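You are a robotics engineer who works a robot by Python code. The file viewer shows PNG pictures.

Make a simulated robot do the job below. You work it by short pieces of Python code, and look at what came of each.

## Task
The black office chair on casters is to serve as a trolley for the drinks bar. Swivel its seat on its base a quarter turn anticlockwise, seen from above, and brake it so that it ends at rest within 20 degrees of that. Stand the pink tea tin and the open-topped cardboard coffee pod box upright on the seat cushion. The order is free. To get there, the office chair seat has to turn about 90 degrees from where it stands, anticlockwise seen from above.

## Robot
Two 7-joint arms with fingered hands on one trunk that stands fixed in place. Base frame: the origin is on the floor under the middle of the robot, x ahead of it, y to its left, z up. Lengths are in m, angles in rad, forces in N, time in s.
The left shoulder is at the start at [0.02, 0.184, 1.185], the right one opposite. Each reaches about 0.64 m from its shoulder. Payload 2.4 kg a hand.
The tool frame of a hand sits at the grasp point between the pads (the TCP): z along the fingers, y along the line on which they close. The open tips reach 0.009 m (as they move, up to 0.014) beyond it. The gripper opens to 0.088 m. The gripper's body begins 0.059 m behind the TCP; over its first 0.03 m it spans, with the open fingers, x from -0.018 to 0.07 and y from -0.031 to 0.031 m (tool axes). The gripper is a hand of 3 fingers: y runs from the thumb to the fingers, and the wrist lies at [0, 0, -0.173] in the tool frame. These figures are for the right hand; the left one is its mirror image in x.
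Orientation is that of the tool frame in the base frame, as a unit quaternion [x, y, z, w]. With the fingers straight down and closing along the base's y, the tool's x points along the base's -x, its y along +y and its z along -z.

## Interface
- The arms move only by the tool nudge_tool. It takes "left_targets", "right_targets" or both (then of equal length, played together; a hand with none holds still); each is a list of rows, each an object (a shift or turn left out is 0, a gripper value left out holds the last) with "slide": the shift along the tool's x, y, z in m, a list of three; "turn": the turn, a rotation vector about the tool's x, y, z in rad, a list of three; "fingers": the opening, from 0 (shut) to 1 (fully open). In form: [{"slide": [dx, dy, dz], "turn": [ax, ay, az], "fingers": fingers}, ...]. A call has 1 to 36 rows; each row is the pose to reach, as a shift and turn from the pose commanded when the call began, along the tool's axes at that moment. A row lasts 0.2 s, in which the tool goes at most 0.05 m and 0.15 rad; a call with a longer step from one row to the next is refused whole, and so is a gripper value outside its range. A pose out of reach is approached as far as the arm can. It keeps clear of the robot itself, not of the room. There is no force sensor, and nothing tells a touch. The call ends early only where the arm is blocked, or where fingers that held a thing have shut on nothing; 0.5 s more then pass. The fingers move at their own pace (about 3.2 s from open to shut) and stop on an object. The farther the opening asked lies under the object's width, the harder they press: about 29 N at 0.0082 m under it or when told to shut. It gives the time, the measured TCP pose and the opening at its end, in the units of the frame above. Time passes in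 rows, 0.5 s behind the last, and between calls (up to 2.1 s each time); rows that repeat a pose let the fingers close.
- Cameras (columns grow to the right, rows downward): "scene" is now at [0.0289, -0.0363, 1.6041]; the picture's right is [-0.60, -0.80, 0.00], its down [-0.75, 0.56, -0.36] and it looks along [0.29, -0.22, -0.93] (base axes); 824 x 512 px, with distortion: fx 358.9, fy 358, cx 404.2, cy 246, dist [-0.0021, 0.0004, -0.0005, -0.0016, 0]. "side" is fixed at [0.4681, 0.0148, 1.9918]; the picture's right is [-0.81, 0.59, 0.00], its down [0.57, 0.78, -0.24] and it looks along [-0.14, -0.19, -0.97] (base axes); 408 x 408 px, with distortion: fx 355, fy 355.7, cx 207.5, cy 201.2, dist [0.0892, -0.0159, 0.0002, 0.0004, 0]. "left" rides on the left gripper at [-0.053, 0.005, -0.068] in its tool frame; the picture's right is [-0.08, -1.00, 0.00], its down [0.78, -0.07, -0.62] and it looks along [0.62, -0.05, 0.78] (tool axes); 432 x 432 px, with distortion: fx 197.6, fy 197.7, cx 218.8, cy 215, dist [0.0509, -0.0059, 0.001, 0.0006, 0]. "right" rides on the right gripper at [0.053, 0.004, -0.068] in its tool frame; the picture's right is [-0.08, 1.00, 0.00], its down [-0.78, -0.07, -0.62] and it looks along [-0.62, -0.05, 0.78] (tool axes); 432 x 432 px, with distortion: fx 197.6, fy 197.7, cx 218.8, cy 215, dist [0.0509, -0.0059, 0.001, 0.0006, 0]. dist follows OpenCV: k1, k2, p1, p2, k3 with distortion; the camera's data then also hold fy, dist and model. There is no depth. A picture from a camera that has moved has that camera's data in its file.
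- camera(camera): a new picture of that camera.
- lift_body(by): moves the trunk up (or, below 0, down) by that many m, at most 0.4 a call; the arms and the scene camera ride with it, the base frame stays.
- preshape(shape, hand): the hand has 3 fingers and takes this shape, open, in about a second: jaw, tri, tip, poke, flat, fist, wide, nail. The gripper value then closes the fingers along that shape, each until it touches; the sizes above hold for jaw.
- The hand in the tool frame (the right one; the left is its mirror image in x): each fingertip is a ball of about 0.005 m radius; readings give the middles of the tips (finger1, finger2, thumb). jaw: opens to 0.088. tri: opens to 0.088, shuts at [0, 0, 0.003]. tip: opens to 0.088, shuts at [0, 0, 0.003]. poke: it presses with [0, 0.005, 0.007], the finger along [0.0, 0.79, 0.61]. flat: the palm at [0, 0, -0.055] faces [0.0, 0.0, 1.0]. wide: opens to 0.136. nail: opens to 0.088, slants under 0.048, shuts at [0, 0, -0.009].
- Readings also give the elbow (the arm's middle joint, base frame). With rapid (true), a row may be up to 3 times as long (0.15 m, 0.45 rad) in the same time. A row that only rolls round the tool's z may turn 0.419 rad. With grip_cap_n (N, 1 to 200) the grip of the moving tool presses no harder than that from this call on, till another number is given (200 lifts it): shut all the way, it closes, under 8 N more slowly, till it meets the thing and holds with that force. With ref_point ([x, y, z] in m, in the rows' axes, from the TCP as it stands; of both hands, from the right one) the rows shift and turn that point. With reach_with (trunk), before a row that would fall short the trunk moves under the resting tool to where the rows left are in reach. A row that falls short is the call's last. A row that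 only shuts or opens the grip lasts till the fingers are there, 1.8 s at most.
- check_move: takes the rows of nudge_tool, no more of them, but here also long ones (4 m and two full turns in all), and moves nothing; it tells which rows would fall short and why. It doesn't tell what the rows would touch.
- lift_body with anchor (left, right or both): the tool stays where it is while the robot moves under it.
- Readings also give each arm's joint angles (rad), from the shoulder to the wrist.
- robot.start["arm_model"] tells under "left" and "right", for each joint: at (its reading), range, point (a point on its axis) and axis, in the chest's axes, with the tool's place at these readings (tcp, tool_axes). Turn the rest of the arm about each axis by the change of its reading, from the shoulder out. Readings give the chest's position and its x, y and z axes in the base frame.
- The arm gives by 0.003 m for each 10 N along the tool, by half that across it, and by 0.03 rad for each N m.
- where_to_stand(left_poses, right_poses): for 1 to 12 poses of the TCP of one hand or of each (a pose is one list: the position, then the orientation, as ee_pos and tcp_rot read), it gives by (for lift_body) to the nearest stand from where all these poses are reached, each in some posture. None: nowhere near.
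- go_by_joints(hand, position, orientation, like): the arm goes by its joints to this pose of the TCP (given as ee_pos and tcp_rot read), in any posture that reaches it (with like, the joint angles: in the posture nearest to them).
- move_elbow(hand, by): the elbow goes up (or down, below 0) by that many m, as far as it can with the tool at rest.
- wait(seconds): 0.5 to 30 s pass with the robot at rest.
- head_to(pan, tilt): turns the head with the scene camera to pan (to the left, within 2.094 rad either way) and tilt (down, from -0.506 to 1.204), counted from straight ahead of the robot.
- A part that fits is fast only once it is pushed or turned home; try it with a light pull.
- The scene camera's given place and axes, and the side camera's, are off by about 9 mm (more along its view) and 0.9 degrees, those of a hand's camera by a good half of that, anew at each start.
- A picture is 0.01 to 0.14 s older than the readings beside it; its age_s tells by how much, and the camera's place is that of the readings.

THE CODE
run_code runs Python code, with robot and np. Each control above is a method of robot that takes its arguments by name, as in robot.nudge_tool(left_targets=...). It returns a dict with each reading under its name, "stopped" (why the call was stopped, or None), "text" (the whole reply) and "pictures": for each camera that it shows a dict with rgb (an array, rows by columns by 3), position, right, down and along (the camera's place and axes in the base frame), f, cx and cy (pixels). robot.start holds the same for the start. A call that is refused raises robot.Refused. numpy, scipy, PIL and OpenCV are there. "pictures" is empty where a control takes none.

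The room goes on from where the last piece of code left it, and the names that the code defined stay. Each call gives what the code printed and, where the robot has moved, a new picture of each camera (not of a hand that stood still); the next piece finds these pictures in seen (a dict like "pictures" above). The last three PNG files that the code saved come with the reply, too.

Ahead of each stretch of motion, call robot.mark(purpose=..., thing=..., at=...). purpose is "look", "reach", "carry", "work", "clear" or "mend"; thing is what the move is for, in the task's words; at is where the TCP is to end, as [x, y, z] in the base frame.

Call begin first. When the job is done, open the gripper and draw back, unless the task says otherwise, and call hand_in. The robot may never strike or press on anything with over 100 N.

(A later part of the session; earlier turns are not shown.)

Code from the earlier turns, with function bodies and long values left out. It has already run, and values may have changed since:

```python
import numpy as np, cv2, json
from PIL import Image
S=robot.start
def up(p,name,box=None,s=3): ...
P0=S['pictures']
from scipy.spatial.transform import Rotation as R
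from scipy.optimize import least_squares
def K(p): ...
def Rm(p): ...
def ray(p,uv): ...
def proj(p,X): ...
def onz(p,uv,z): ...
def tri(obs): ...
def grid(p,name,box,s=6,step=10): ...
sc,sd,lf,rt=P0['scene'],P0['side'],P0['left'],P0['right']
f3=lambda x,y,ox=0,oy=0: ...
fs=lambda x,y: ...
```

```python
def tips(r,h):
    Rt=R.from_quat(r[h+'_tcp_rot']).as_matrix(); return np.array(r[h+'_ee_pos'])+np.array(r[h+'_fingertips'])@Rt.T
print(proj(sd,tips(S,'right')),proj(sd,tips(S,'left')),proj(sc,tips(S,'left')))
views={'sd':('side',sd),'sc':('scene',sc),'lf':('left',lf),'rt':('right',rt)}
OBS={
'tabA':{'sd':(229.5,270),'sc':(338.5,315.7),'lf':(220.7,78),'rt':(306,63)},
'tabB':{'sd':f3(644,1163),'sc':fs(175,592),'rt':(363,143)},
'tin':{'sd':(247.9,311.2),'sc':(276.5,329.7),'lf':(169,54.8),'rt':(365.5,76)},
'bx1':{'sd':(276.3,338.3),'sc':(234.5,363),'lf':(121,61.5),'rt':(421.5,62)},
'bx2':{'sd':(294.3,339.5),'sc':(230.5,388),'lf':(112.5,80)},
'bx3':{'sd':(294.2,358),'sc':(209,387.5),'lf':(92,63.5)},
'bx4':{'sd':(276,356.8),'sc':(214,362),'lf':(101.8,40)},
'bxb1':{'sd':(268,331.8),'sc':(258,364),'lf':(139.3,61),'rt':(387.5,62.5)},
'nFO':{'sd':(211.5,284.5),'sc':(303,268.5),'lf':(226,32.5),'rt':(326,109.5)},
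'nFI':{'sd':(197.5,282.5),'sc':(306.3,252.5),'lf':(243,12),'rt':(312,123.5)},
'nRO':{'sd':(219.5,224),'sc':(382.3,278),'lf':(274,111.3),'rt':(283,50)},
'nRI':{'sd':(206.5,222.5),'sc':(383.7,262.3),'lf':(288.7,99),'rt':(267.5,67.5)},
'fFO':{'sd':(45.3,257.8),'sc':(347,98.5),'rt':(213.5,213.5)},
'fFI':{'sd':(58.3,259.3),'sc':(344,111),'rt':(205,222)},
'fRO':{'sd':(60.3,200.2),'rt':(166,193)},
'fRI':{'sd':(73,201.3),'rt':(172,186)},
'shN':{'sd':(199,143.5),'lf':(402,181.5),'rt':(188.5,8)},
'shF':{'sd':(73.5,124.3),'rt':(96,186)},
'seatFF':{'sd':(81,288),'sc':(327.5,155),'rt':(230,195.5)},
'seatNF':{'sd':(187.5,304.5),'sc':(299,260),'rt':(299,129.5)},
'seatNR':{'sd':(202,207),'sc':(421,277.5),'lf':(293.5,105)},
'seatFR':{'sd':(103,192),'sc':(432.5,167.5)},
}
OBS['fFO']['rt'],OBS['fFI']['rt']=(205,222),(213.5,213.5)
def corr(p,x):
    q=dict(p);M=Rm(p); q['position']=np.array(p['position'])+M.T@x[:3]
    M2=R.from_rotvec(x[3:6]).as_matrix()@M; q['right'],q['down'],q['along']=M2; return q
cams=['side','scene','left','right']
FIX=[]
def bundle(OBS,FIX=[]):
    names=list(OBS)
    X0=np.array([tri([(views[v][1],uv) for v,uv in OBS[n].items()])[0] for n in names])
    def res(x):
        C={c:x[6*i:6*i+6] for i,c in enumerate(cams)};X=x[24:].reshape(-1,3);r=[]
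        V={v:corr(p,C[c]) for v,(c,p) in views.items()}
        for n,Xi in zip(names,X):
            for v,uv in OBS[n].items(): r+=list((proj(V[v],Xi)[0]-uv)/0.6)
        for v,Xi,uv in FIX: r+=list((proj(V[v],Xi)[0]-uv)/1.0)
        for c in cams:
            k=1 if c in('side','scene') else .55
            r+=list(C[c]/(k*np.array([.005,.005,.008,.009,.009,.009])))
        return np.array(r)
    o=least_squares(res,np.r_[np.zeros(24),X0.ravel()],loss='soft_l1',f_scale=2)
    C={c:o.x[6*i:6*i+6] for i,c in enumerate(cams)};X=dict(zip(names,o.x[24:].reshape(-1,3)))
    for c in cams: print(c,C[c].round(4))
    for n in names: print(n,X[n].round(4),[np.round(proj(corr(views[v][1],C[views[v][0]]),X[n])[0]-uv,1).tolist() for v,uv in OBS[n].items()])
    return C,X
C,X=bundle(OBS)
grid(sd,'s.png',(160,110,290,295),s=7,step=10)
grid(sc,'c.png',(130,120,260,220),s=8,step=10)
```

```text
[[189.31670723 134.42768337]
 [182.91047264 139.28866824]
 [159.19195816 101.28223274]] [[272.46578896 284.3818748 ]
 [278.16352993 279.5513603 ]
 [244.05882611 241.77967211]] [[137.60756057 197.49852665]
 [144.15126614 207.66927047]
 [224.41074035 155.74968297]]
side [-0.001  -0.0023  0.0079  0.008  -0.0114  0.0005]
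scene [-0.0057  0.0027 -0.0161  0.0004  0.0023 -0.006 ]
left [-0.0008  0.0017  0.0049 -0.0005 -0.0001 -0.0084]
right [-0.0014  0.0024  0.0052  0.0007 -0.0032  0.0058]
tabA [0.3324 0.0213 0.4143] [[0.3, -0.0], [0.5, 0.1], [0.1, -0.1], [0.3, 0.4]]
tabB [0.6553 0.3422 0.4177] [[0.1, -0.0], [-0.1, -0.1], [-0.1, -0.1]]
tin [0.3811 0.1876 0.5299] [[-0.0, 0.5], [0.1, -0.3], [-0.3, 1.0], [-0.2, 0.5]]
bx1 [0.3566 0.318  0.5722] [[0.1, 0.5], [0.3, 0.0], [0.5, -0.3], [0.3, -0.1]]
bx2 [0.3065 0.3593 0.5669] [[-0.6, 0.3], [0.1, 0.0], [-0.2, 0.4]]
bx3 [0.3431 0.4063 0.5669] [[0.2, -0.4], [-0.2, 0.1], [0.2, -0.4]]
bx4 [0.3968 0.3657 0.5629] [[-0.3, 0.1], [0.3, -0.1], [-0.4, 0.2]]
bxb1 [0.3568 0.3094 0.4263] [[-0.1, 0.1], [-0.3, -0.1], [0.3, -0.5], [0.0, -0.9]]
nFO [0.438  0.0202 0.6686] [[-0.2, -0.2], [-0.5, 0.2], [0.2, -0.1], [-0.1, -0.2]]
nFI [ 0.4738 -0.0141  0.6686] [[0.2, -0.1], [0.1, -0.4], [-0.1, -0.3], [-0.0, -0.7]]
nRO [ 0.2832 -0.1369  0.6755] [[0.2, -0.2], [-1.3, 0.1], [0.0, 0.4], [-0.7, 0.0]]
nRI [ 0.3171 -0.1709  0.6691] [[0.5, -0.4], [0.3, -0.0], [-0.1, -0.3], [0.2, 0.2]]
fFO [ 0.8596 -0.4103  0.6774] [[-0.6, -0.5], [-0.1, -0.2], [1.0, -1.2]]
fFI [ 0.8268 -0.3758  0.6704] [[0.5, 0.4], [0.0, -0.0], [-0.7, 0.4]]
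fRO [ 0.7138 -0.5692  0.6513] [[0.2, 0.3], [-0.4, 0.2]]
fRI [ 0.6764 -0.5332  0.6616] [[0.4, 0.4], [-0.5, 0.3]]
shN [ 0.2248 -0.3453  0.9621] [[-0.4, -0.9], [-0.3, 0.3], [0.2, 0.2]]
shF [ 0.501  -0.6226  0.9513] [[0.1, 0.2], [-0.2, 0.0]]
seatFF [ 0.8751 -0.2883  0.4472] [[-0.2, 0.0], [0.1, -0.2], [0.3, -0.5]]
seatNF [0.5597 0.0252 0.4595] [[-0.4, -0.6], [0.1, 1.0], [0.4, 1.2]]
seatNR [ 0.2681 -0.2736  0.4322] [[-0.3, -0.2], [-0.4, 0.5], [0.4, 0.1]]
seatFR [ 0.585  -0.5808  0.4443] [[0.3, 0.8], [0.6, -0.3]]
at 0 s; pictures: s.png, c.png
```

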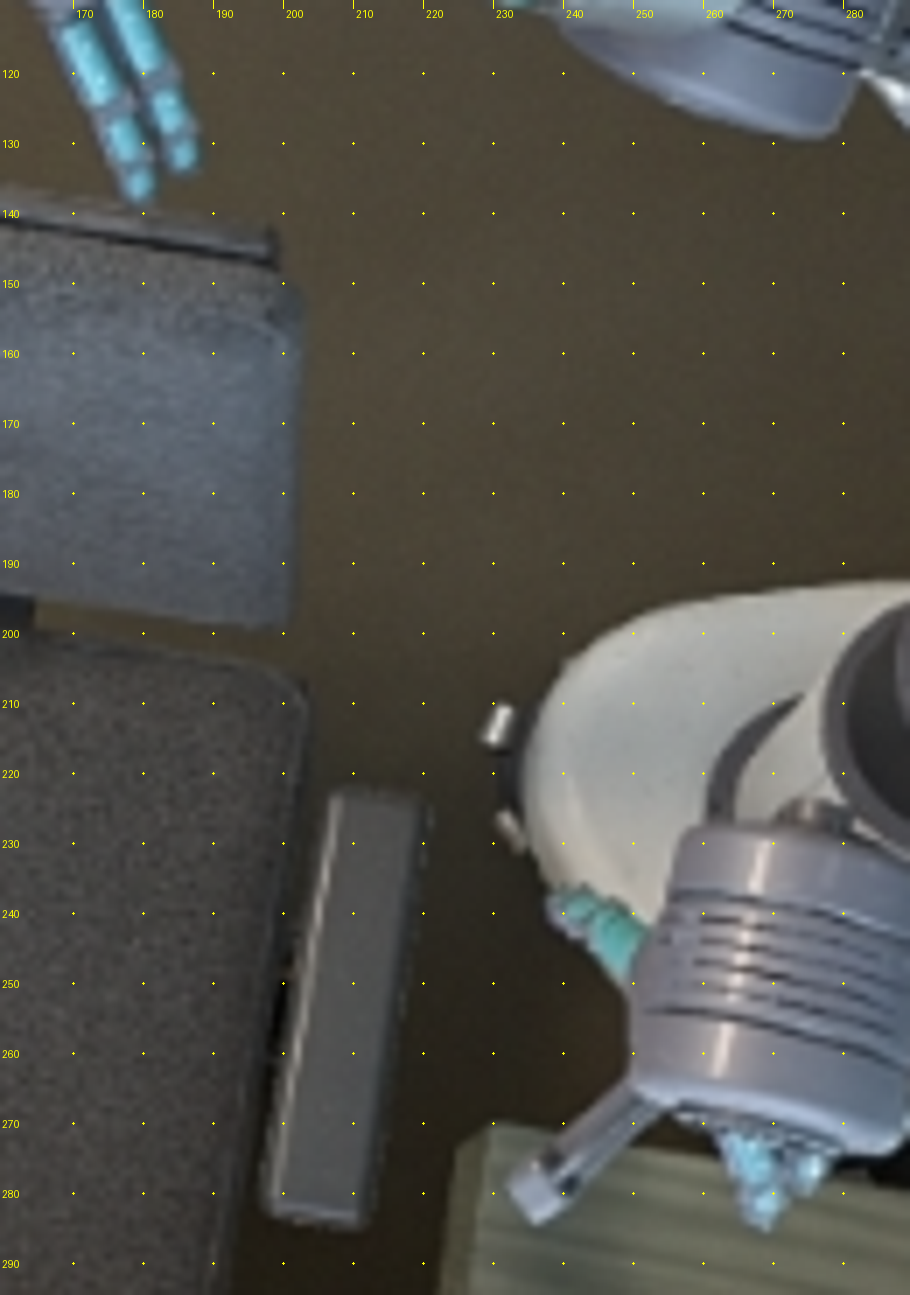

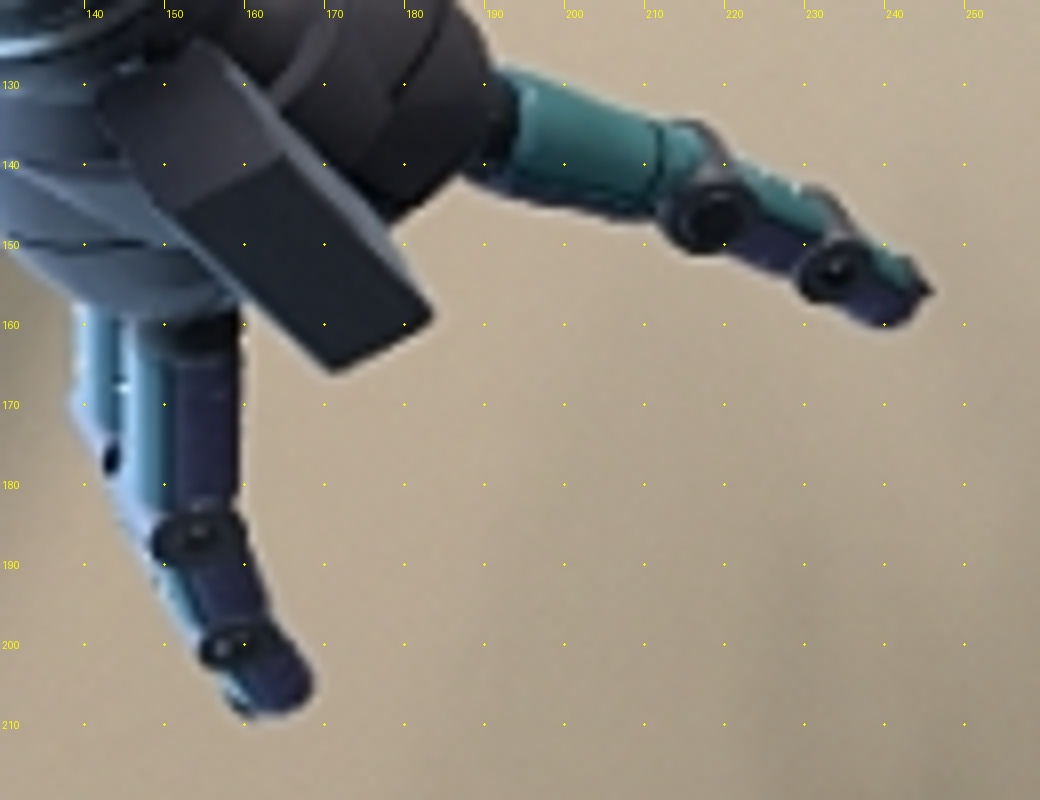

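```python
tr,tl=tips(S,'right'),tips(S,'left')
FIX=[('sd',tr[0],(185.5,132)),('sd',tr[1],(179.3,136.3)),('sd',tl[0],(268.7,282.7)),('sd',tl[1],(274.8,278)),('sd',tl[2],(240.3,239.3)),('sc',tl[1],(163.3,204.3)),('sc',tl[2],(240,156))]
C,X=bundle(OBS,FIX)
for v,Xi,uv in FIX: print(proj(corr(views[v][1],C[views[v][0]]),Xi)[0]-uv)
```

```text
side [-0.0012 -0.0016  0.0051  0.0083 -0.0121  0.0019]
scene [-0.0083  0.0065 -0.019  -0.0014  0.0006 -0.0038]
left [-0.0019  0.0013  0.0057 -0.0006  0.0001 -0.0064]
right [-0.001   0.0022  0.0051  0.0006 -0.0042  0.0075]
tabA [0.3318 0.0234 0.4093] [[0.3, -0.0], [0.5, 0.2], [0.1, -0.1], [0.3, 0.4]]
tabB [0.6556 0.3462 0.4125] [[0.1, -0.1], [-0.2, -0.1], [-0.2, -0.2]]
tin [0.3805 0.1906 0.5253] [[0.0, 0.5], [0.1, -0.3], [-0.4, 1.0], [-0.2, 0.4]]
bx1 [0.3556 0.3217 0.5677] [[0.1, 0.5], [0.3, -0.0], [0.5, -0.2], [0.3, -0.1]]
bx2 [0.3052 0.3631 0.562 ] [[-0.6, 0.3], [0.1, 0.0], [-0.1, 0.4]]
bx3 [0.3419 0.4105 0.5619] [[0.3, -0.4], [-0.2, 0.1], [0.2, -0.4]]
bx4 [0.396  0.3698 0.5577] [[-0.3, 0.1], [0.2, -0.1], [-0.4, 0.2]]
bxb1 [0.3558 0.3129 0.4212] [[-0.1, 0.0], [-0.4, -0.1], [0.4, -0.5], [-0.0, -0.9]]
nFO [0.4378 0.0224 0.665 ] [[-0.1, -0.2], [-0.3, 0.1], [0.1, -0.1], [-0.0, -0.3]]
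nFI [ 0.4739 -0.012   0.6652] [[0.2, -0.1], [0.2, -0.5], [-0.2, -0.3], [0.0, -0.8]]
nRO [ 0.2826 -0.1356  0.6717] [[0.3, -0.2], [-1.1, -0.0], [-0.0, 0.4], [-0.7, 0.0]]
nRI [ 0.3168 -0.1698  0.6654] [[0.5, -0.3], [0.4, -0.1], [-0.2, -0.4], [0.2, 0.2]]
fFO [ 0.8612 -0.4088  0.6761] [[-0.6, -0.5], [-0.1, -0.2], [1.1, -1.1]]
fFI [ 0.8284 -0.3743  0.6686] [[0.5, 0.4], [0.1, -0.0], [-0.6, 0.4]]
fRO [ 0.7154 -0.5688  0.6491] [[0.2, 0.3], [-0.4, 0.2]]
fRI [ 0.6779 -0.5328  0.6592] [[0.3, 0.3], [-0.5, 0.2]]
shN [ 0.2244 -0.3453  0.9595] [[-0.4, -0.8], [-0.3, 0.3], [0.1, 0.2]]
shF [ 0.5022 -0.6228  0.9499] [[0.1, 0.2], [-0.2, 0.0]]
seatFF [ 0.8767 -0.2867  0.4445] [[-0.2, -0.0], [0.1, -0.2], [0.4, -0.5]]
seatNF [0.56   0.0276 0.4551] [[-0.4, -0.6], [0.1, 0.9], [0.4, 1.2]]
seatNR [ 0.2677 -0.273   0.4274] [[-0.3, -0.2], [-0.5, 0.6], [0.5, 0.1]]
seatFR [ 0.5858 -0.5804  0.443 ] [[0.2, 0.6], [0.5, -0.3]]
[ 0.06956219 -0.40857125]
[-0.20897549  0.18058399]
[ 0.08826621 -0.11205123]
[-0.30160637 -0.25820082]
[0.15950563 0.58529747]
[0.4411292  0.89010833]
[-0.8297156  -0.48686067]
at 0 s; pictures: none, as the robot has not moved
```

```python
def shot(c,n=4):
    ps=[robot.camera(camera=c)['pictures'][c] for i in range(n)]
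    p=dict(ps[-1]); p['rgb']=np.mean([q['rgb'].astype(float) for q in ps],0).round().astype(np.uint8); return p
def gam(p,g=0.5,k=1.3):
    q=dict(p); q['rgb']=np.clip(255*k*(p['rgb']/255.)**g,0,255).astype(np.uint8); return q
grid(gam(sc,0.7,2),'c.png',(290,220,470,330),s=7,step=10)
grid(gam(rt,0.7,2),'r.png',(200,0,350,150),s=7,step=10)
scc=corr(sc,C['scene']); sdc=corr(sd,C['side']); rtc=corr(rt,C['right']); lfc=corr(lf,C['left'])
for uv in [(328,279),(391,307),(437,263)]: print(onz(scc,uv,0.04))
for uv in [(384,281),(388.5,307),(438,258),(453,232)]: print('leg',onz(scc,uv,0.1))
for uv in [(0,339),(212,372)]: print('wall',onz(sdc,uv,0))
print(robot.check_move(right_targets=[{'slide':[-0.08,0.26,0.1]}]))
```

```text
[ 0.59723325 -0.01491739  0.04      ]
[ 0.32048974 -0.16837124  0.04      ]
[ 0.35856115 -0.46034191  0.04      ]
leg [ 0.42044391 -0.20607121  0.1       ]
leg [ 0.31561312 -0.15429598  0.1       ]
leg [ 0.36161452 -0.46213355  0.1       ]
leg [ 0.41926354 -0.59751894  0.1       ]
wall [ 1.43899352 -0.3989678   0.        ]
wall [0.67388255 0.37308374 0.        ]
{'stopped': None, 'text': 'every row is in reach\nright fingertips at the last pose, as now bent (base frame): [[0.395, 0.002, 1.209], [0.411, 0.002, 1.209], [0.403, -0.097, 1.21]]', 'every row is in reach': '', 'right fingertips at the last pose, as now bent (base frame)': [[0.395, 0.002, 1.209], [0.411, 0.002, 1.209], [0.403, -0.097, 1.21]], 'pictures': {}}
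at 0 s; pictures: scene, side, c.png, r.png
```

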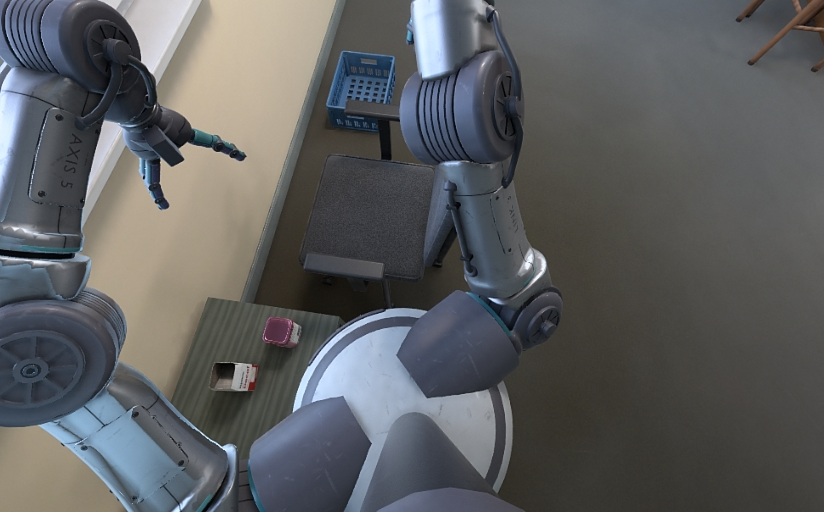

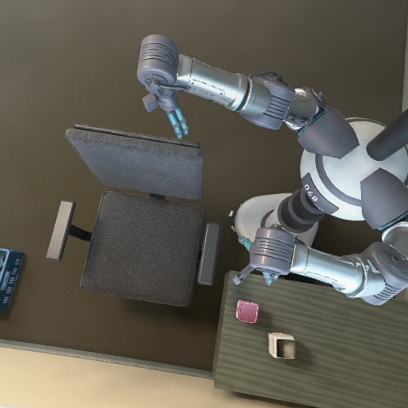

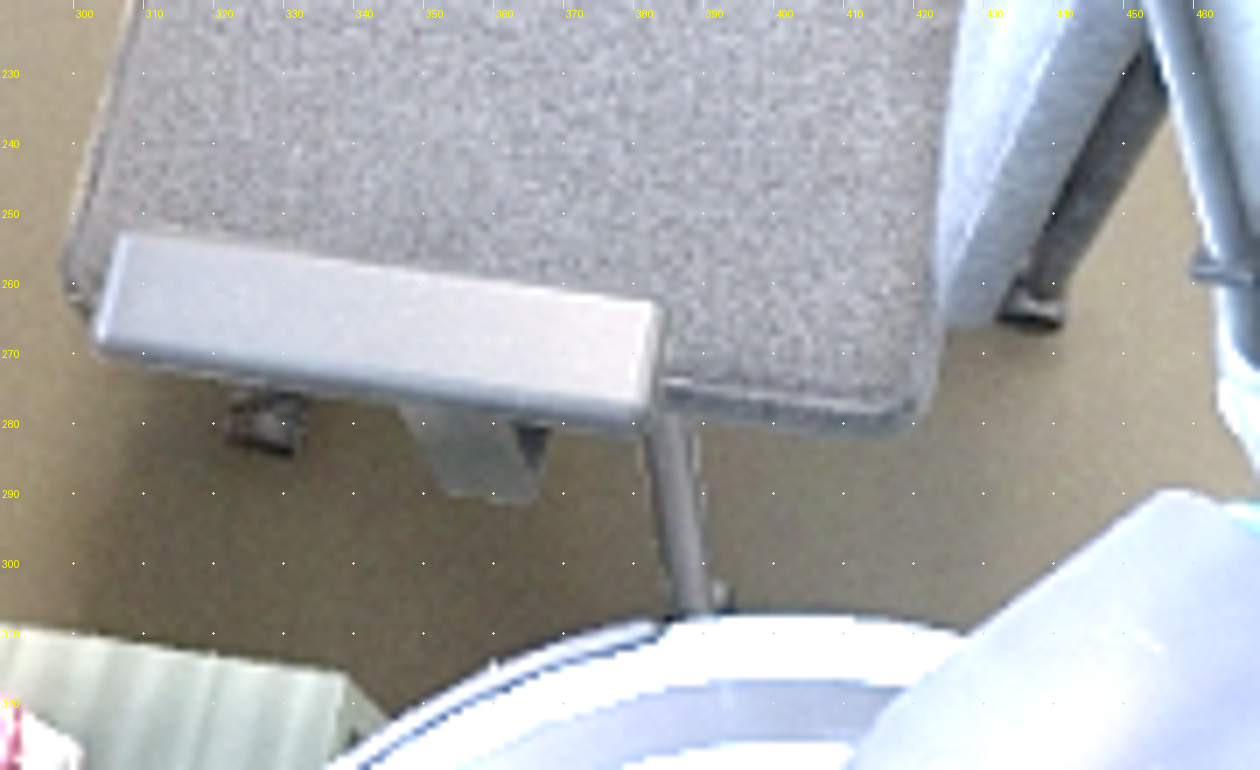

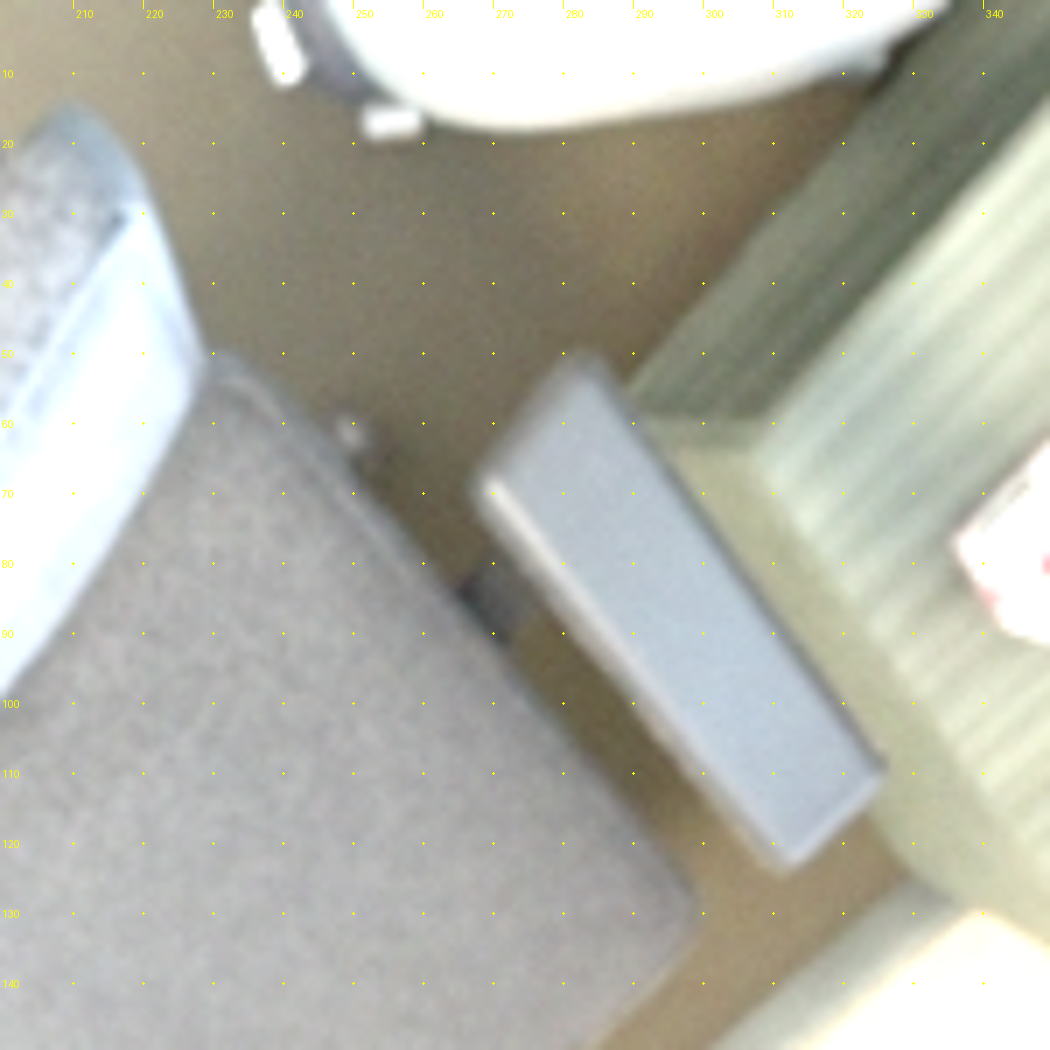

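```python
Rl=R.from_quat(S['left_tcp_rot']).as_matrix(); pl=np.array(S['left_ee_pos'])
def ontool(uv,xt):
    o,d=ray(scc,uv); o=Rl.T@(o-pl); d=Rl.T@d; return (o+d*(xt-o[0])/d[0]).round(4)
for n,uv,xt in [('th base',(190,135),0),('th j1',(218.5,146.5),.008),('th j2',(234,153.3),.007),('th tip',(240,156),0),('f base',(152,160),.008),('f j1',(154.3,186.5),.015),('f j2',(158.3,200.7),.014),('f tip',(163.3,204.3),.008)]:
    print(n,ontool(uv,xt))
for p,pts,z in [(scc,[(265,327.5),(289.5,331),(280,316.8),(273,342.3)],.525),(sdc,[(237.8,310),(257.5,312.5),(249.5,300.5),(247,322.2)],.525)]:
    Q=np.array([onz(p,uv,z) for uv in pts]); print(Q.round(3),np.linalg.norm(Q[0]-Q[1]),np.linalg.norm(Q[2]-Q[3]))
def ortho(p,c,z,half,name=None,n=600,step=0.02):
    g=(np.arange(n)-n/2)*2*half/n
    YY,XX=np.meshgrid(c[1]-g,c[0]-g)
    Pn=np.c_[XX.ravel(),YY.ravel(),np.full(n*n,z)]
    uv=proj(p,Pn).reshape(n,n,2).astype(np.float32)
    im=cv2.remap(p['rgb'],uv[...,0],uv[...,1],cv2.INTER_CUBIC)
    for x in np.arange(np.ceil((c[0]-half)/step),(c[0]+half)/step)*step:
        r=int(round((c[0]-x)*n/2/half+n/2)); cv2.putText(im,'%.2f'%x,(0,r+4),0,.35,(255,255,0))
        for y in np.arange(np.ceil((c[1]-half)/step),(c[1]+half)/step)*step:
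            cc=int(round((c[1]-y)*n/2/half+n/2)); cv2.circle(im,(cc,r),1,(255,255,0),-1); cv2.putText(im,'%.2f'%y,(cc-14,10),0,.35,(255,255,0))
    if name: Image.fromarray(im).save(name)
    return im
ims=[ortho(p,(.38,.19),.525,.08) for p in (scc,sdc,lfc,rtc)]
Image.fromarray(np.vstack([np.hstack(ims[:2]),np.hstack(ims[2:])])).save('o.png')
AM=S['arm_model']
def fk(h,q,cz):
    m=AM[h];Rr=np.eye(3);t=np.zeros(3);pts=[]
    for i in range(7):
        p=np.array(m['point'][i]);a=np.array(m['axis'][i]);a=a/np.linalg.norm(a)
        pts.append(Rr@p+t)
        Ri=R.from_rotvec(a*(q[i]-m['at'][i])).as_matrix()
        t=Rr@(p-Ri@p)+t;Rr=Rr@Ri
    o=np.array([0,0,cz])
    return Rr@np.array(m['tcp'])+t+o,Rr@np.array(m['tool_axes']).T,np.array(pts)+o
for h in('left','right'):
    p,_,pts=fk(h,[0,0,0,0.035,0,0,0],0); print(pts.round(3),p.round(3),np.linalg.norm(pts[5]-pts[1]))
```

```text
th base [ 0.     -0.0227 -0.0572]
th j1 [ 0.008  -0.0385 -0.0339]
th j2 [ 0.007  -0.0475 -0.013 ]
th tip [ 0.     -0.0512  0.0032]
f base [ 0.008   0.0202 -0.0596]
f j1 [ 0.015   0.0373 -0.0354]
f j2 [ 0.014   0.047  -0.0139]
f tip [0.008  0.0488 0.0014]
[[0.407 0.216 0.525]
 [0.353 0.162 0.525]
 [0.408 0.164 0.525]
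 [0.354 0.218 0.525]] 0.07550551859367806 0.07635274019508169
[[0.409 0.162 0.525]
 [0.352 0.215 0.525]
 [0.35  0.162 0.525]
 [0.407 0.219 0.525]] 0.07725108660101086 0.08090517400690056
[[ 0.02   0.123  0.   ]
 [ 0.02   0.184  0.   ]
 [ 0.02   0.184 -0.072]
 [-0.006  0.184 -0.239]
 [ 0.017  0.184 -0.311]
 [ 0.012  0.184 -0.461]
 [ 0.01   0.184 -0.516]] [ 0.006  0.184 -0.634] 0.4608731807823039
[[ 0.02  -0.123  0.   ]
 [ 0.02  -0.184  0.   ]
 [ 0.02  -0.184 -0.072]
 [-0.006 -0.184 -0.239]
 [ 0.017 -0.184 -0.311]
 [ 0.012 -0.184 -0.461]
 [ 0.01  -0.184 -0.516]] [ 0.006 -0.184 -0.634] 0.4608288821913553
at 0 s; pictures: o.png
```

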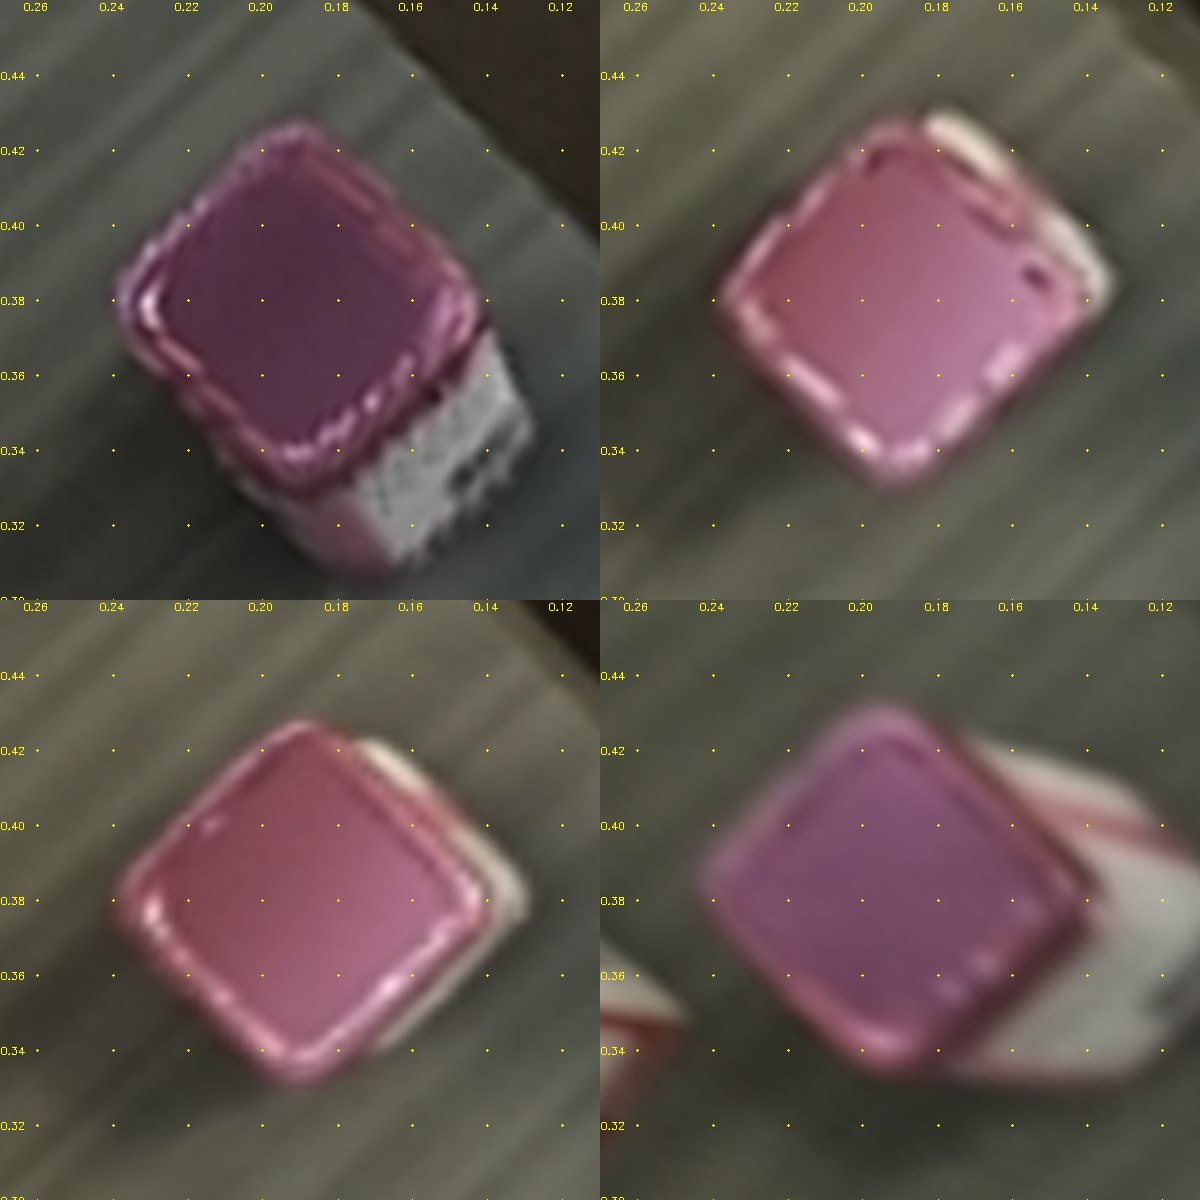

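```python
RD=np.array([[-1,0,0],[0,1,0],[0,0,-1.]])
def Rz(a): return R.from_euler('z',a,degrees=True).as_matrix()
def ori(az,tilt=0): return Rz(az)@R.from_euler('y',-tilt,degrees=True).as_matrix()@RD
def ik(h,p,Rt,cz,q0,w=0.003):
    rg=np.array(AM[h]['range']);q0=np.clip(q0,rg[:,0]+1e-3,rg[:,1]-1e-3)
    def r(q):
        a,b,_=fk(h,q,cz); return np.r_[a-p,0.2*R.from_matrix(b@Rt.T).as_rotvec(),w*(q-q0)]
    o=least_squares(r,q0,bounds=(rg[:,0],rg[:,1])); return o.x,np.linalg.norm(o.fun[:6])
AX=np.array([0.571,-0.277,0])
def chair_pt(f,l,z,ang): return AX+Rz(45.3+ang)@np.array([f,l,z])
def dbox(P,lo,hi): return np.linalg.norm(np.maximum(0,np.maximum(lo-P,P-hi)),axis=1)
def clear(pts,ang):
    P=np.vstack([np.linspace(pts[1],pts[3],10),np.linspace(pts[3],pts[5],10)])
    L=(P-AX)@Rz(45.3+ang)
    return dbox(L,np.array([-.31,-.21,.52]),np.array([-.20,.21,.99])).min(), min(dbox(L,np.array([-.11,.254,.45]),np.array([.11,.305,.67])).min(),dbox(L,np.array([-.11,-.305,.45]),np.array([.11,-.254,.67])).min())
from scipy.spatial.transform import Slerp
def sim(h,q,poses,cz,ang=0,n=8):
    p0,R0,_=fk(h,q,cz)
    for p1,R1 in poses:
        sl=Slerp([0,1],R.from_matrix([R0,R1]));em=0
        for s in np.linspace(0,1,n+1)[1:]:
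            q,e=ik(h,p0+(np.array(p1)-p0)*s,sl(s).as_matrix(),cz,q);em=max(em,e)
        pts=fk(h,q,cz)[2];print(np.round(p1,3),'q',q.round(2),'err %.4f'%em,'elb',pts[3].round(3),'clr',np.round(clear(pts,ang),3))
        p0,R0=np.array(p1),R1
    return q
for n,Xn in X.items(): 
    if n[0] in 'nfs': print(n,((Xn-AX)@Rz(45.3)).round(3))
for cz in (0.79,0.9):
    print('cz',cz)
    q=np.array(S['right_joint angles'])
    q=sim('right',q,[(chair_pt(.04,.28,.73,0),ori(45.3)),(chair_pt(.04,.28,.65,0),ori(45.3))],cz)
    for a in (15,30,45,60,75,90): q=sim('right',q,[(chair_pt(.04,.28,.65,a),ori(45.3+a))],cz,a,3)
    if cz<.8: q=sim('right',q,[(chair_pt(.04,.28,.70,90),ori(135.3)),((.36,.17,.56),ori(44,33)),((.38,.19,.51),ori(44,33)),((.38,.19,.6),ori(44,33)),((.47,-.28,.56),ori(0,33))],cz,90)
q=np.array(S['left_joint angles'])
q=sim('left',q,[((.30,.306,.58),ori(50,65)),((.342,.356,.54),ori(50,65)),((.342,.356,.7),ori(50,65)),((.48,-.15,.585),ori(-36,65))],.79,90)
```

```text
nFO [0.119 0.305 0.665]
nFI [0.12  0.255 0.665]
nRO [-0.102  0.304  0.672]
nRI [-0.103  0.256  0.665]
fFO [ 0.11  -0.299  0.676]
fFI [ 0.112 -0.251  0.669]
fRO [-0.106 -0.308  0.649]
fRI [-0.107 -0.256  0.659]
shN [-0.292  0.198  0.96 ]
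shF [-0.294 -0.194  0.95 ]
seatFF [ 0.208 -0.224  0.444]
seatNF [0.209 0.222 0.455]
seatNR [-0.211  0.218  0.427]
seatFR [-0.205 -0.224  0.443]
cz 0.79
[ 0.4   -0.052  0.73 ] q [ 2.42 -0.4  -0.04  1.11 -2.8   1.3   0.92] err 0.0001 elb [ 0.184 -0.092  0.939] clr [0.195 0.233]
[ 0.4   -0.052  0.65 ] q [ 2.29 -0.4   0.01  1.25 -2.84  1.03  0.94] err 0.0000 elb [ 0.202 -0.091  0.916] clr [0.193 0.153]
[ 0.348 -0.104  0.65 ] q [ 2.52 -0.29  0.06  1.73 -2.86  0.79  0.54] err 0.0000 elb [ 0.174 -0.115  0.961] clr [0.239 0.153]
[ 0.31  -0.167  0.65 ] q [ 2.63 -0.17 -0.05  2.   -2.86  0.65  0.07] err 0.0000 elb [ 0.158 -0.146  0.984] clr [0.25  0.153]
[ 0.291 -0.238  0.65 ] q [ 2.65 -0.04 -0.26  2.08 -2.86  0.61 -0.45] err 0.0000 elb [ 0.155 -0.181  0.989] clr [0.25  0.153]
[ 0.29  -0.312  0.65 ] q [ 2.59  0.09 -0.48  1.95 -2.86  0.67 -0.95] err 0.0000 elb [ 0.164 -0.219  0.98 ] clr [0.25  0.153]
[ 0.309 -0.384  0.65 ] q [ 2.46  0.25 -0.61  1.64 -2.86  0.83 -1.34] err 0.0000 elb [ 0.18  -0.258  0.954] clr [0.25  0.153]
[ 0.346 -0.448  0.65 ] q [ 2.22  0.44 -0.61  1.09 -2.86  1.1  -1.62] err 0.0000 elb [ 0.2   -0.299  0.901] clr [0.25  0.153]
[ 0.346 -0.448  0.7  ] q [ 2.3   0.4  -0.68  1.02 -2.86  1.25 -1.61] err 0.0000 elb [ 0.192 -0.293  0.918] clr [0.25  0.203]
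[0.36 0.17 0.56] q [ 1.81 -0.4   0.86  1.23 -1.62 -0.53 -0.5 ] err 0.0004 elb [ 0.23  -0.073  0.824] clr [0.586 0.343]
[0.38 0.19 0.51] q [ 1.24 -0.4   1.37  0.77 -2.09 -0.81 -0.94] err 0.0005 elb [ 0.217 -0.067  0.717] clr [0.599 0.326]
[0.38 0.19 0.6 ] q [ 1.46 -0.32  1.5   1.01 -1.99 -1.02 -0.88] err 0.0000 elb [ 0.237 -0.084  0.765] clr [0.574 0.318]
[ 0.47 -0.28  0.56] q [ 1.43  0.95  1.43  1.46 -2.   -0.83 -0.86] err 0.0001 elb [ 0.178 -0.363  0.764] clr [0.337 0.091]
cz 0.9
[ 0.4   -0.052  0.73 ] q [ 2.22 -0.4   0.01  1.26 -2.86  0.94  0.94] err 0.0001 elb [ 0.211 -0.09   1.013] clr [0.192 0.233]
[ 0.4   -0.052  0.65 ] q [ 1.98 -0.4  -0.03  1.2  -2.86  0.77  0.94] err 0.0030 elb [ 0.232 -0.091  0.964] clr [0.184 0.153]
[ 0.348 -0.104  0.65 ] q [ 2.17 -0.3   0.04  1.68 -2.86  0.48  0.54] err 0.0000 elb [ 0.223 -0.113  1.007] clr [0.238 0.153]
[ 0.31  -0.167  0.65 ] q [ 2.24 -0.11 -0.01  1.95 -2.86  0.29  0.07] err 0.0000 elb [ 0.222 -0.158  1.027] clr [0.25  0.153]
[ 0.291 -0.238  0.65 ] q [ 2.26  0.1  -0.16  2.03 -2.86  0.24 -0.46] err 0.0000 elb [ 0.219 -0.212  1.032] clr [0.25  0.153]
[ 0.29  -0.312  0.65 ] q [ 2.25  0.28 -0.33  1.91 -2.86  0.33 -0.95] err 0.0000 elb [ 0.212 -0.258  1.024] clr [0.25  0.153]
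[ 0.309 -0.384  0.65 ] q [ 2.16  0.42 -0.43  1.59 -2.86  0.54 -1.34] err 0.0000 elb [ 0.211 -0.291  1.   ] clr [0.25  0.153]
[ 0.346 -0.448  0.65 ] q [ 1.92  0.55 -0.41  1.03 -2.86  0.87 -1.61] err 0.0000 elb [ 0.215 -0.317  0.947] clr [0.25  0.153]
[0.3   0.306 0.58 ] q [1.82 0.76 0.49 2.35 0.46 1.86 1.16] err 0.0001 elb [0.202 0.34  0.813] clr [0.79  0.515]
[0.342 0.356 0.54 ] q [1.76 0.8  0.42 2.03 0.34 1.56 1.11] err 0.0000 elb [0.196 0.348 0.8  ] clr [0.795 0.5  ]
[0.342 0.356 0.7  ] q [2.53 1.01 0.34 2.34 0.64 1.58 0.63] err 0.0000 elb [0.118 0.382 0.887] clr [0.795 0.511]
[ 0.48  -0.15   0.585] q [ 1.58 -0.3   0.78  0.96  0.23  0.42  0.54] err 0.0001 elb [0.243 0.097 0.774] clr [0.509 0.321]
at 0 s; pictures: none, as the robot has not moved
```

```python
cur={h:(np.array(S[h+'_ee_pos']),R.from_quat(S[h+'_tcp_rot']).as_matrix()) for h in('left','right')}
last=S
def torows(h,poses,fing=None):
    p0,R0=cur[h];rows=[]
    for i,(p,Rt) in enumerate(poses):
        r={'slide':(R0.T@(np.array(p)-p0)).tolist(),'turn':R.from_matrix(R0.T@Rt).as_rotvec().tolist()}
        if fing is not None: r['fingers']=float(fing[i] if hasattr(fing,'__len__') else fing)
        rows.append(r)
    return rows
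def chk(h,poses,dz=0):
    try: print(h,robot.check_move(**{h+'_targets':torows(h,[(np.array(p)+[0,0,dz],Rt) for p,Rt in poses])})['text'])
    except robot.Refused as e: print('refused',e)
arc=[(chair_pt(.04,.28,.65,a),ori(45.3+a)) for a in range(0,91,10)]
pre=[(chair_pt(.04,.28,.73,0),ori(45.3))]
chk('right',pre+arc,.39)
chk('right',pre+arc+[(chair_pt(.04,.28,.70,90),ori(135.3)),((.38,-.15,.68),ori(80,15)),((.36,.17,.56),ori(44,33)),((.38,.19,.51),ori(44,33)),((.38,.19,.6),ori(44,33)),((.47,-.28,.56),ori(0,33))],.39)
chk('left',[((.30,.306,.58),ori(50,65)),((.342,.356,.54),ori(50,65)),((.342,.356,.7),ori(50,65)),((.48,-.15,.585),ori(-36,65))],.39)
chk('left',[((.38,.19,.58),ori(-46,33)),((.38,.19,.51),ori(-46,33)),((.38,.19,.6),ori(-46,33)),((.44,-.15,.56),ori(-40,33))],.39)
```

```text
right every row is in reach
right fingertips at the last pose, as now bent (base frame): [[0.317, -0.488, 1.036], [0.305, -0.477, 1.036], [0.38, -0.412, 1.037]]
right right hand would fall short: row 14, 15, 16, 17 (row 14: joint 2, 5 at its end (1 is at the shoulder); short by 0.092 m and 0.192 rad; another posture of the arm reaches the last pose; with reach_with the robot looks for a place from which the rows are in reach)
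right fingertips at the last pose, as now bent (base frame): [[0.465, -0.231, 0.942], [0.479, -0.231, 0.951], [0.471, -0.33, 0.947]]
left every row is in reach
left fingertips at the last pose, as now bent (base frame): [[0.513, -0.113, 0.982], [0.508, -0.109, 0.967], [0.452, -0.191, 0.975]]
left every row is in reach
left fingertips at the last pose, as now bent (base frame): [[0.477, -0.117, 0.953], [0.467, -0.109, 0.944], [0.408, -0.189, 0.948]]
at 0 s; pictures: scene, side
```

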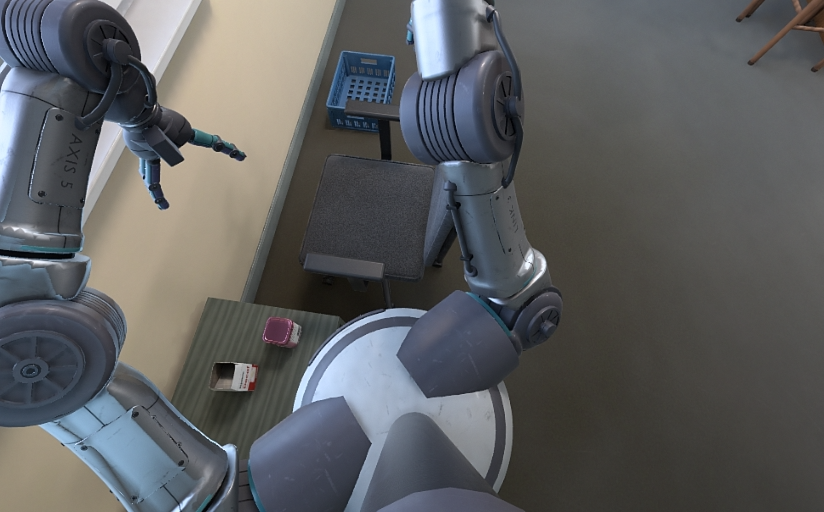

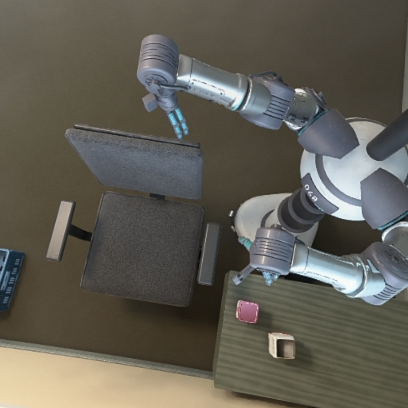

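```python
print('wall2',onz(lfc,(127,175),0),onz(lfc,(157,199),0),'table end',onz(lfc,f3(0,432),.415),onz(lfc,f3(200,560),.415))
def path(h,wps,v=0.04,w=0.11,n=None,start=None):
    """smooth path through waypoints [(p,R)], eased at both ends"""
    from scipy.interpolate import PchipInterpolator
    W=[start or cur[h]]+[(np.array(p,float),Rt) for p,Rt in wps]
    d=[max(np.linalg.norm(b[0]-a[0])/v,R.from_matrix(a[1].T@b[1]).magnitude()/w,1e-3) for a,b in zip(W,W[1:])]
    s=np.r_[0,np.cumsum(d)]
    n=n or int(np.ceil(s[-1]))+3
    k=np.arange(n)+.5; ve=np.minimum(1,np.minimum(k,n-k)/3.); t=np.cumsum(ve)/ve.sum()*s[-1]; t=np.minimum(t,s[-1])
    Pp=PchipInterpolator(s,np.array([a[0] for a in W]))(t); Rr=Slerp(s,R.from_matrix([a[1] for a in W]))(t).as_matrix()
    return list(zip(Pp,Rr))
def show(r):
    print('t',r.get('time_s'),'stopped',r['stopped'],'chest',r.get('chest position'))
    for h in('left','right'): print(h,r[h+'_ee_pos'],'cmd',cur[h][0].round(4),'rot err',(R.from_quat(r[h+'_tcp_rot'])*R.from_matrix(cur[h][1]).inv()).as_rotvec().round(3),'open',r[h+'_opening'],'q',r[h+'_joint angles'],'elb',r[h+'_elbow'])
def play(L=None,Rr=None,fl=None,fr=None,**kw):
    global last
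    a={}
    if L: a['left_targets']=torows('left',L,fl)
    if Rr: a['right_targets']=torows('right',Rr,fr)
    r=robot.nudge_tool(**a,**kw); last=r
    if L: cur['left']=(np.array(L[-1][0],float),L[-1][1])
    if Rr: cur['right']=(np.array(Rr[-1][0],float),Rr[-1][1])
    show(r)
    if r['stopped']: print(r['text'])
    return r
Lstand=((.305,.404,.63),ori(-40,62))
chk('left',[Lstand,((.342,.373,.54),ori(-40,62)),((.342,.373,.66),ori(-40,62)),((.42,.15,.68),ori(-38,62)),((.50,-.15,.62),ori(-35,62)),((.50,-.15,.585),ori(-35,62))],.39)
chk('right',pre+arc+[(chair_pt(.04,.28,.70,90),ori(135.3)),((.38,-.3,.68),ori(60,35)),((.42,-.1,.62),ori(40,60)),((.36,.17,.56),ori(44,35)),((.38,.19,.51),ori(44,35)),((.38,.19,.6),ori(44,35)),((.47,-.28,.56),ori(0,35))],.39)
```

```text
wall2 [-0.32965395  0.64729559  0.        ] [-5.23857766e-01  4.55822227e-01 -2.22044605e-16] table end [0.0026395  0.96629938 0.415     ] [-0.19330257  0.77325064  0.415     ]
left left hand would fall short: row 5, 6 (row 5: joint 2, 5 at its end (1 is at the shoulder); short by 0.067 m and 0.017 rad; another posture of the arm reaches the last pose; with reach_with the robot looks for a place from which the rows are in reach)
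left fingertips at the last pose, as now bent (base frame): [[0.533, -0.113, 0.981], [0.527, -0.109, 0.967], [0.473, -0.192, 0.974]]
right right hand would fall short: row 15, 16, 17, 18 (row 15: joint 2, 7 at its end (1 is at the shoulder); short by 0.033 m and 0.052 rad; another posture of the arm reaches the last pose; with reach_with the robot looks for a place from which the rows are in reach)
right fingertips at the last pose, as now bent (base frame): [[0.465, -0.231, 0.942], [0.479, -0.231, 0.951], [0.471, -0.33, 0.947]]
at 0 s; pictures: scene, side
```

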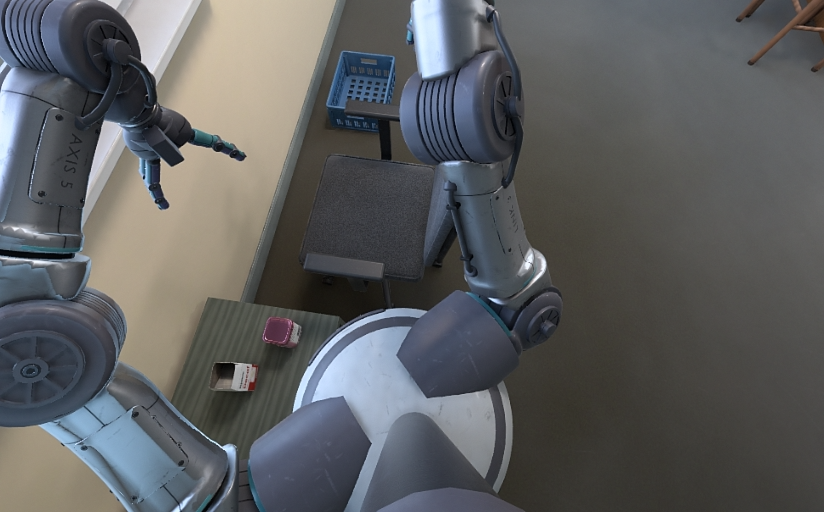

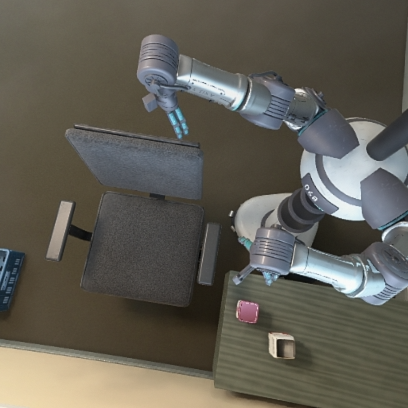

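```python
def chk(h,poses,dz=0,tag=''):
    try: t=robot.check_move(**{h+'_targets':torows(h,[(np.array(p)+[0,0,dz],Rt) for p,Rt in poses])})['text'].split('\n')[0]
    except robot.Refused as e: t='refused '+str(e)
    print(h,tag,t[:170]); return t.startswith('every')
tinp=[((.37,.18,.55),ori(44,35)),((.38,.19,.51),ori(44,35)),((.38,.19,.6),ori(44,35)),((.47,-.28,.56),ori(0,35))]
for mid in [[((.36,-.1,.62),ori(44,35))],[((.36,-.3,.68),ori(110,30)),((.36,-.1,.62),ori(80,45))],[((.36,-.3,.68),ori(110,50)),((.36,-.1,.62),ori(80,60))],[((.36,-.3,.66),ori(100,20)),((.36,-.15,.58),ori(70,35))],[]]:
    chk('right',pre+arc+[(chair_pt(.04,.28,.70,90),ori(135.3))]+mid+tinp,.39)
for az in(50,-40):
  for tl_ in (55,65,75):
    d=Rz(az)@[1,0,0];b=np.array([.35,.366,0])
    chk('left',[(b-.04*d+[0,0,.64],ori(az,tl_)),(b-.012*d+[0,0,.54],ori(az,tl_)),(b-.012*d+[0,0,.65],ori(az,tl_)),((.42,.15,.66),ori((az-35)/2,tl_)),((.50,-.15,.62),ori(-35,tl_)),((.50,-.15,.585),ori(-35,tl_))],.39,str((az,tl_)))
```

```text
right  right hand would fall short: row 14, 15, 16, 17 (row 14: joint 2, 7 at its end (1 is at the shoulder); short by 0.062 m and 0.0 rad; another posture of the arm reaches th
right  right hand would fall short: row 15, 16, 17, 18 (row 15: joint 2 at its end (1 is at the shoulder); short by 0.068 m and 0.157 rad; another posture of the arm reaches the
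right  right hand would fall short: row 15, 16, 17, 18 (row 15: joint 2 at its end (1 is at the shoulder); short by 0.056 m and 0.14 rad; another posture of the arm reaches the 
right  right hand would fall short: row 15, 16, 17, 18 (row 15: joint 2 at its end (1 is at the shoulder); short by 0.078 m and 0.122 rad; another posture of the arm reaches the
right  right hand would fall short: row 13, 14, 15, 16 (row 13: joint 2, 5 at its end (1 is at the shoulder); short by 0.097 m and 0.262 rad; another posture of the arm reaches 
left (50, 55) every row is in reach
left (50, 65) every row is in reach
left (50, 75) every row is in reach
left (-40, 55) left hand would fall short: row 5, 6 (row 5: joint 2, 5 at its end (1 is at the shoulder); short by 0.055 m and 0.0 rad; another posture of the arm reaches the last pose;
left (-40, 65) left hand would fall short: row 2, 4, 5, 6 (row 2: joint 1, 7 at its end (1 is at the shoulder); short by 0.005 m and 0.0 rad; another posture of the arm reaches the last
left (-40, 75) left hand would fall short: row 2, 3, 4, 5, 6 (row 2: joint 1, 7 at its end (1 is at the shoulder); short by 0.044 m and 0.0 rad; another posture of the arm reaches the l
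at 0 s; pictures: scene, side
```

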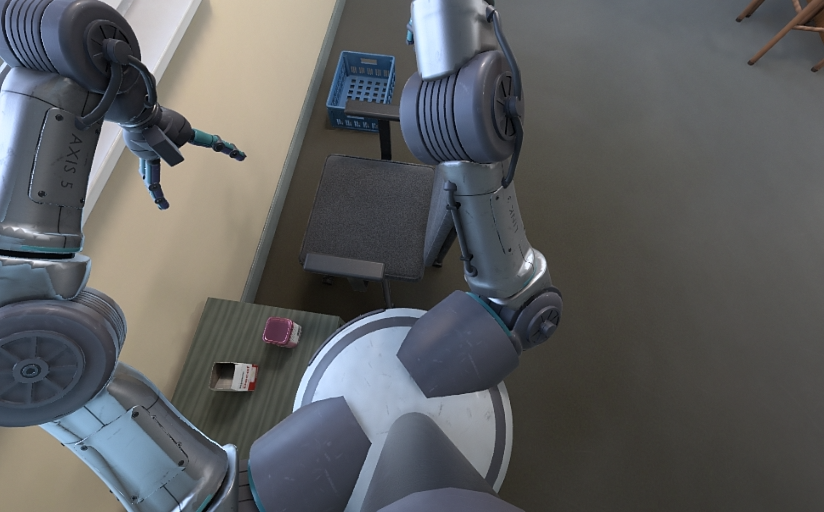

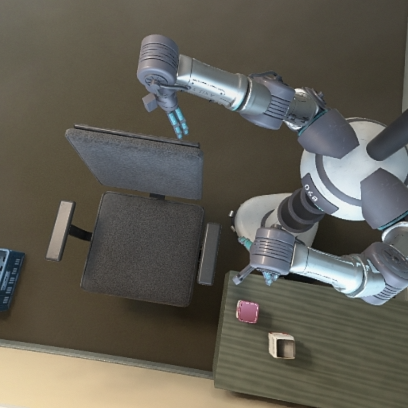

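```python
def pq(p,Rt): return list(map(float,p))+R.from_matrix(Rt).as_quat().tolist()
for t in (25,30,35,40,45):
    print(t,robot.where_to_stand(right_poses=[pq((.38,.19,.51),ori(44,t)),pq((.38,.19,.58),ori(44,t))])['text'][:150])
    for q0 in([1.3,-.3,1.4,.8,-2.1,-.8,-.9],[1.3,-.3,1.4,.8,1.0,.8,2.2]):
        q,e=ik('right',np.array((.38,.19,.51)),ori(44,t),.79,np.array(q0)); print('  ',q.round(2),round(e,4))
for t in (30,40,50,60):
    for p in [(.46,-.14,.56),(.48,-.15,.56)]:
        print(t,p,robot.where_to_stand(left_poses=[pq(p,ori(-37,t))])['text'][:150])
```

```text
25 by: None
   [ 1.18 -0.4   1.57  0.75 -2.13 -0.98 -1.09] 0.0138
   [ 1.18 -0.4   1.57  0.75  1.01  0.98  2.06] 0.0138
30 by: None
   [ 1.16 -0.4   1.55  0.75 -2.2  -0.92 -1.04] 0.0047
   [ 1.16 -0.4   1.56  0.75  0.94  0.92  2.1 ] 0.0047
35 by: None
   [ 1.24 -0.38  1.36  0.82 -2.14 -0.79 -0.87] 0.0
   [ 1.22 -0.38  1.38  0.82  0.98  0.8   2.26] 0.0
40 by: None
   [ 1.22 -0.32  1.34  0.94 -2.31 -0.74 -0.72] 0.0001
   [ 1.21 -0.32  1.37  0.94  0.82  0.75  2.4 ] 0.0001
45 by: None
   [ 1.17 -0.27  1.37  1.02 -2.51 -0.72 -0.61] 0.0001
   [ 1.16 -0.27  1.39  1.02  0.62  0.73  2.52] 0.0001
30 (0.46, -0.14, 0.56) by: None
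30 (0.48, -0.15, 0.56) by: None
40 (0.46, -0.14, 0.56) by: None
40 (0.48, -0.15, 0.56) by: None
50 (0.46, -0.14, 0.56) by: None
50 (0.48, -0.15, 0.56) by: None
60 (0.46, -0.14, 0.56) by: None
60 (0.48, -0.15, 0.56) by: None
at 0 s; pictures: scene, side
```

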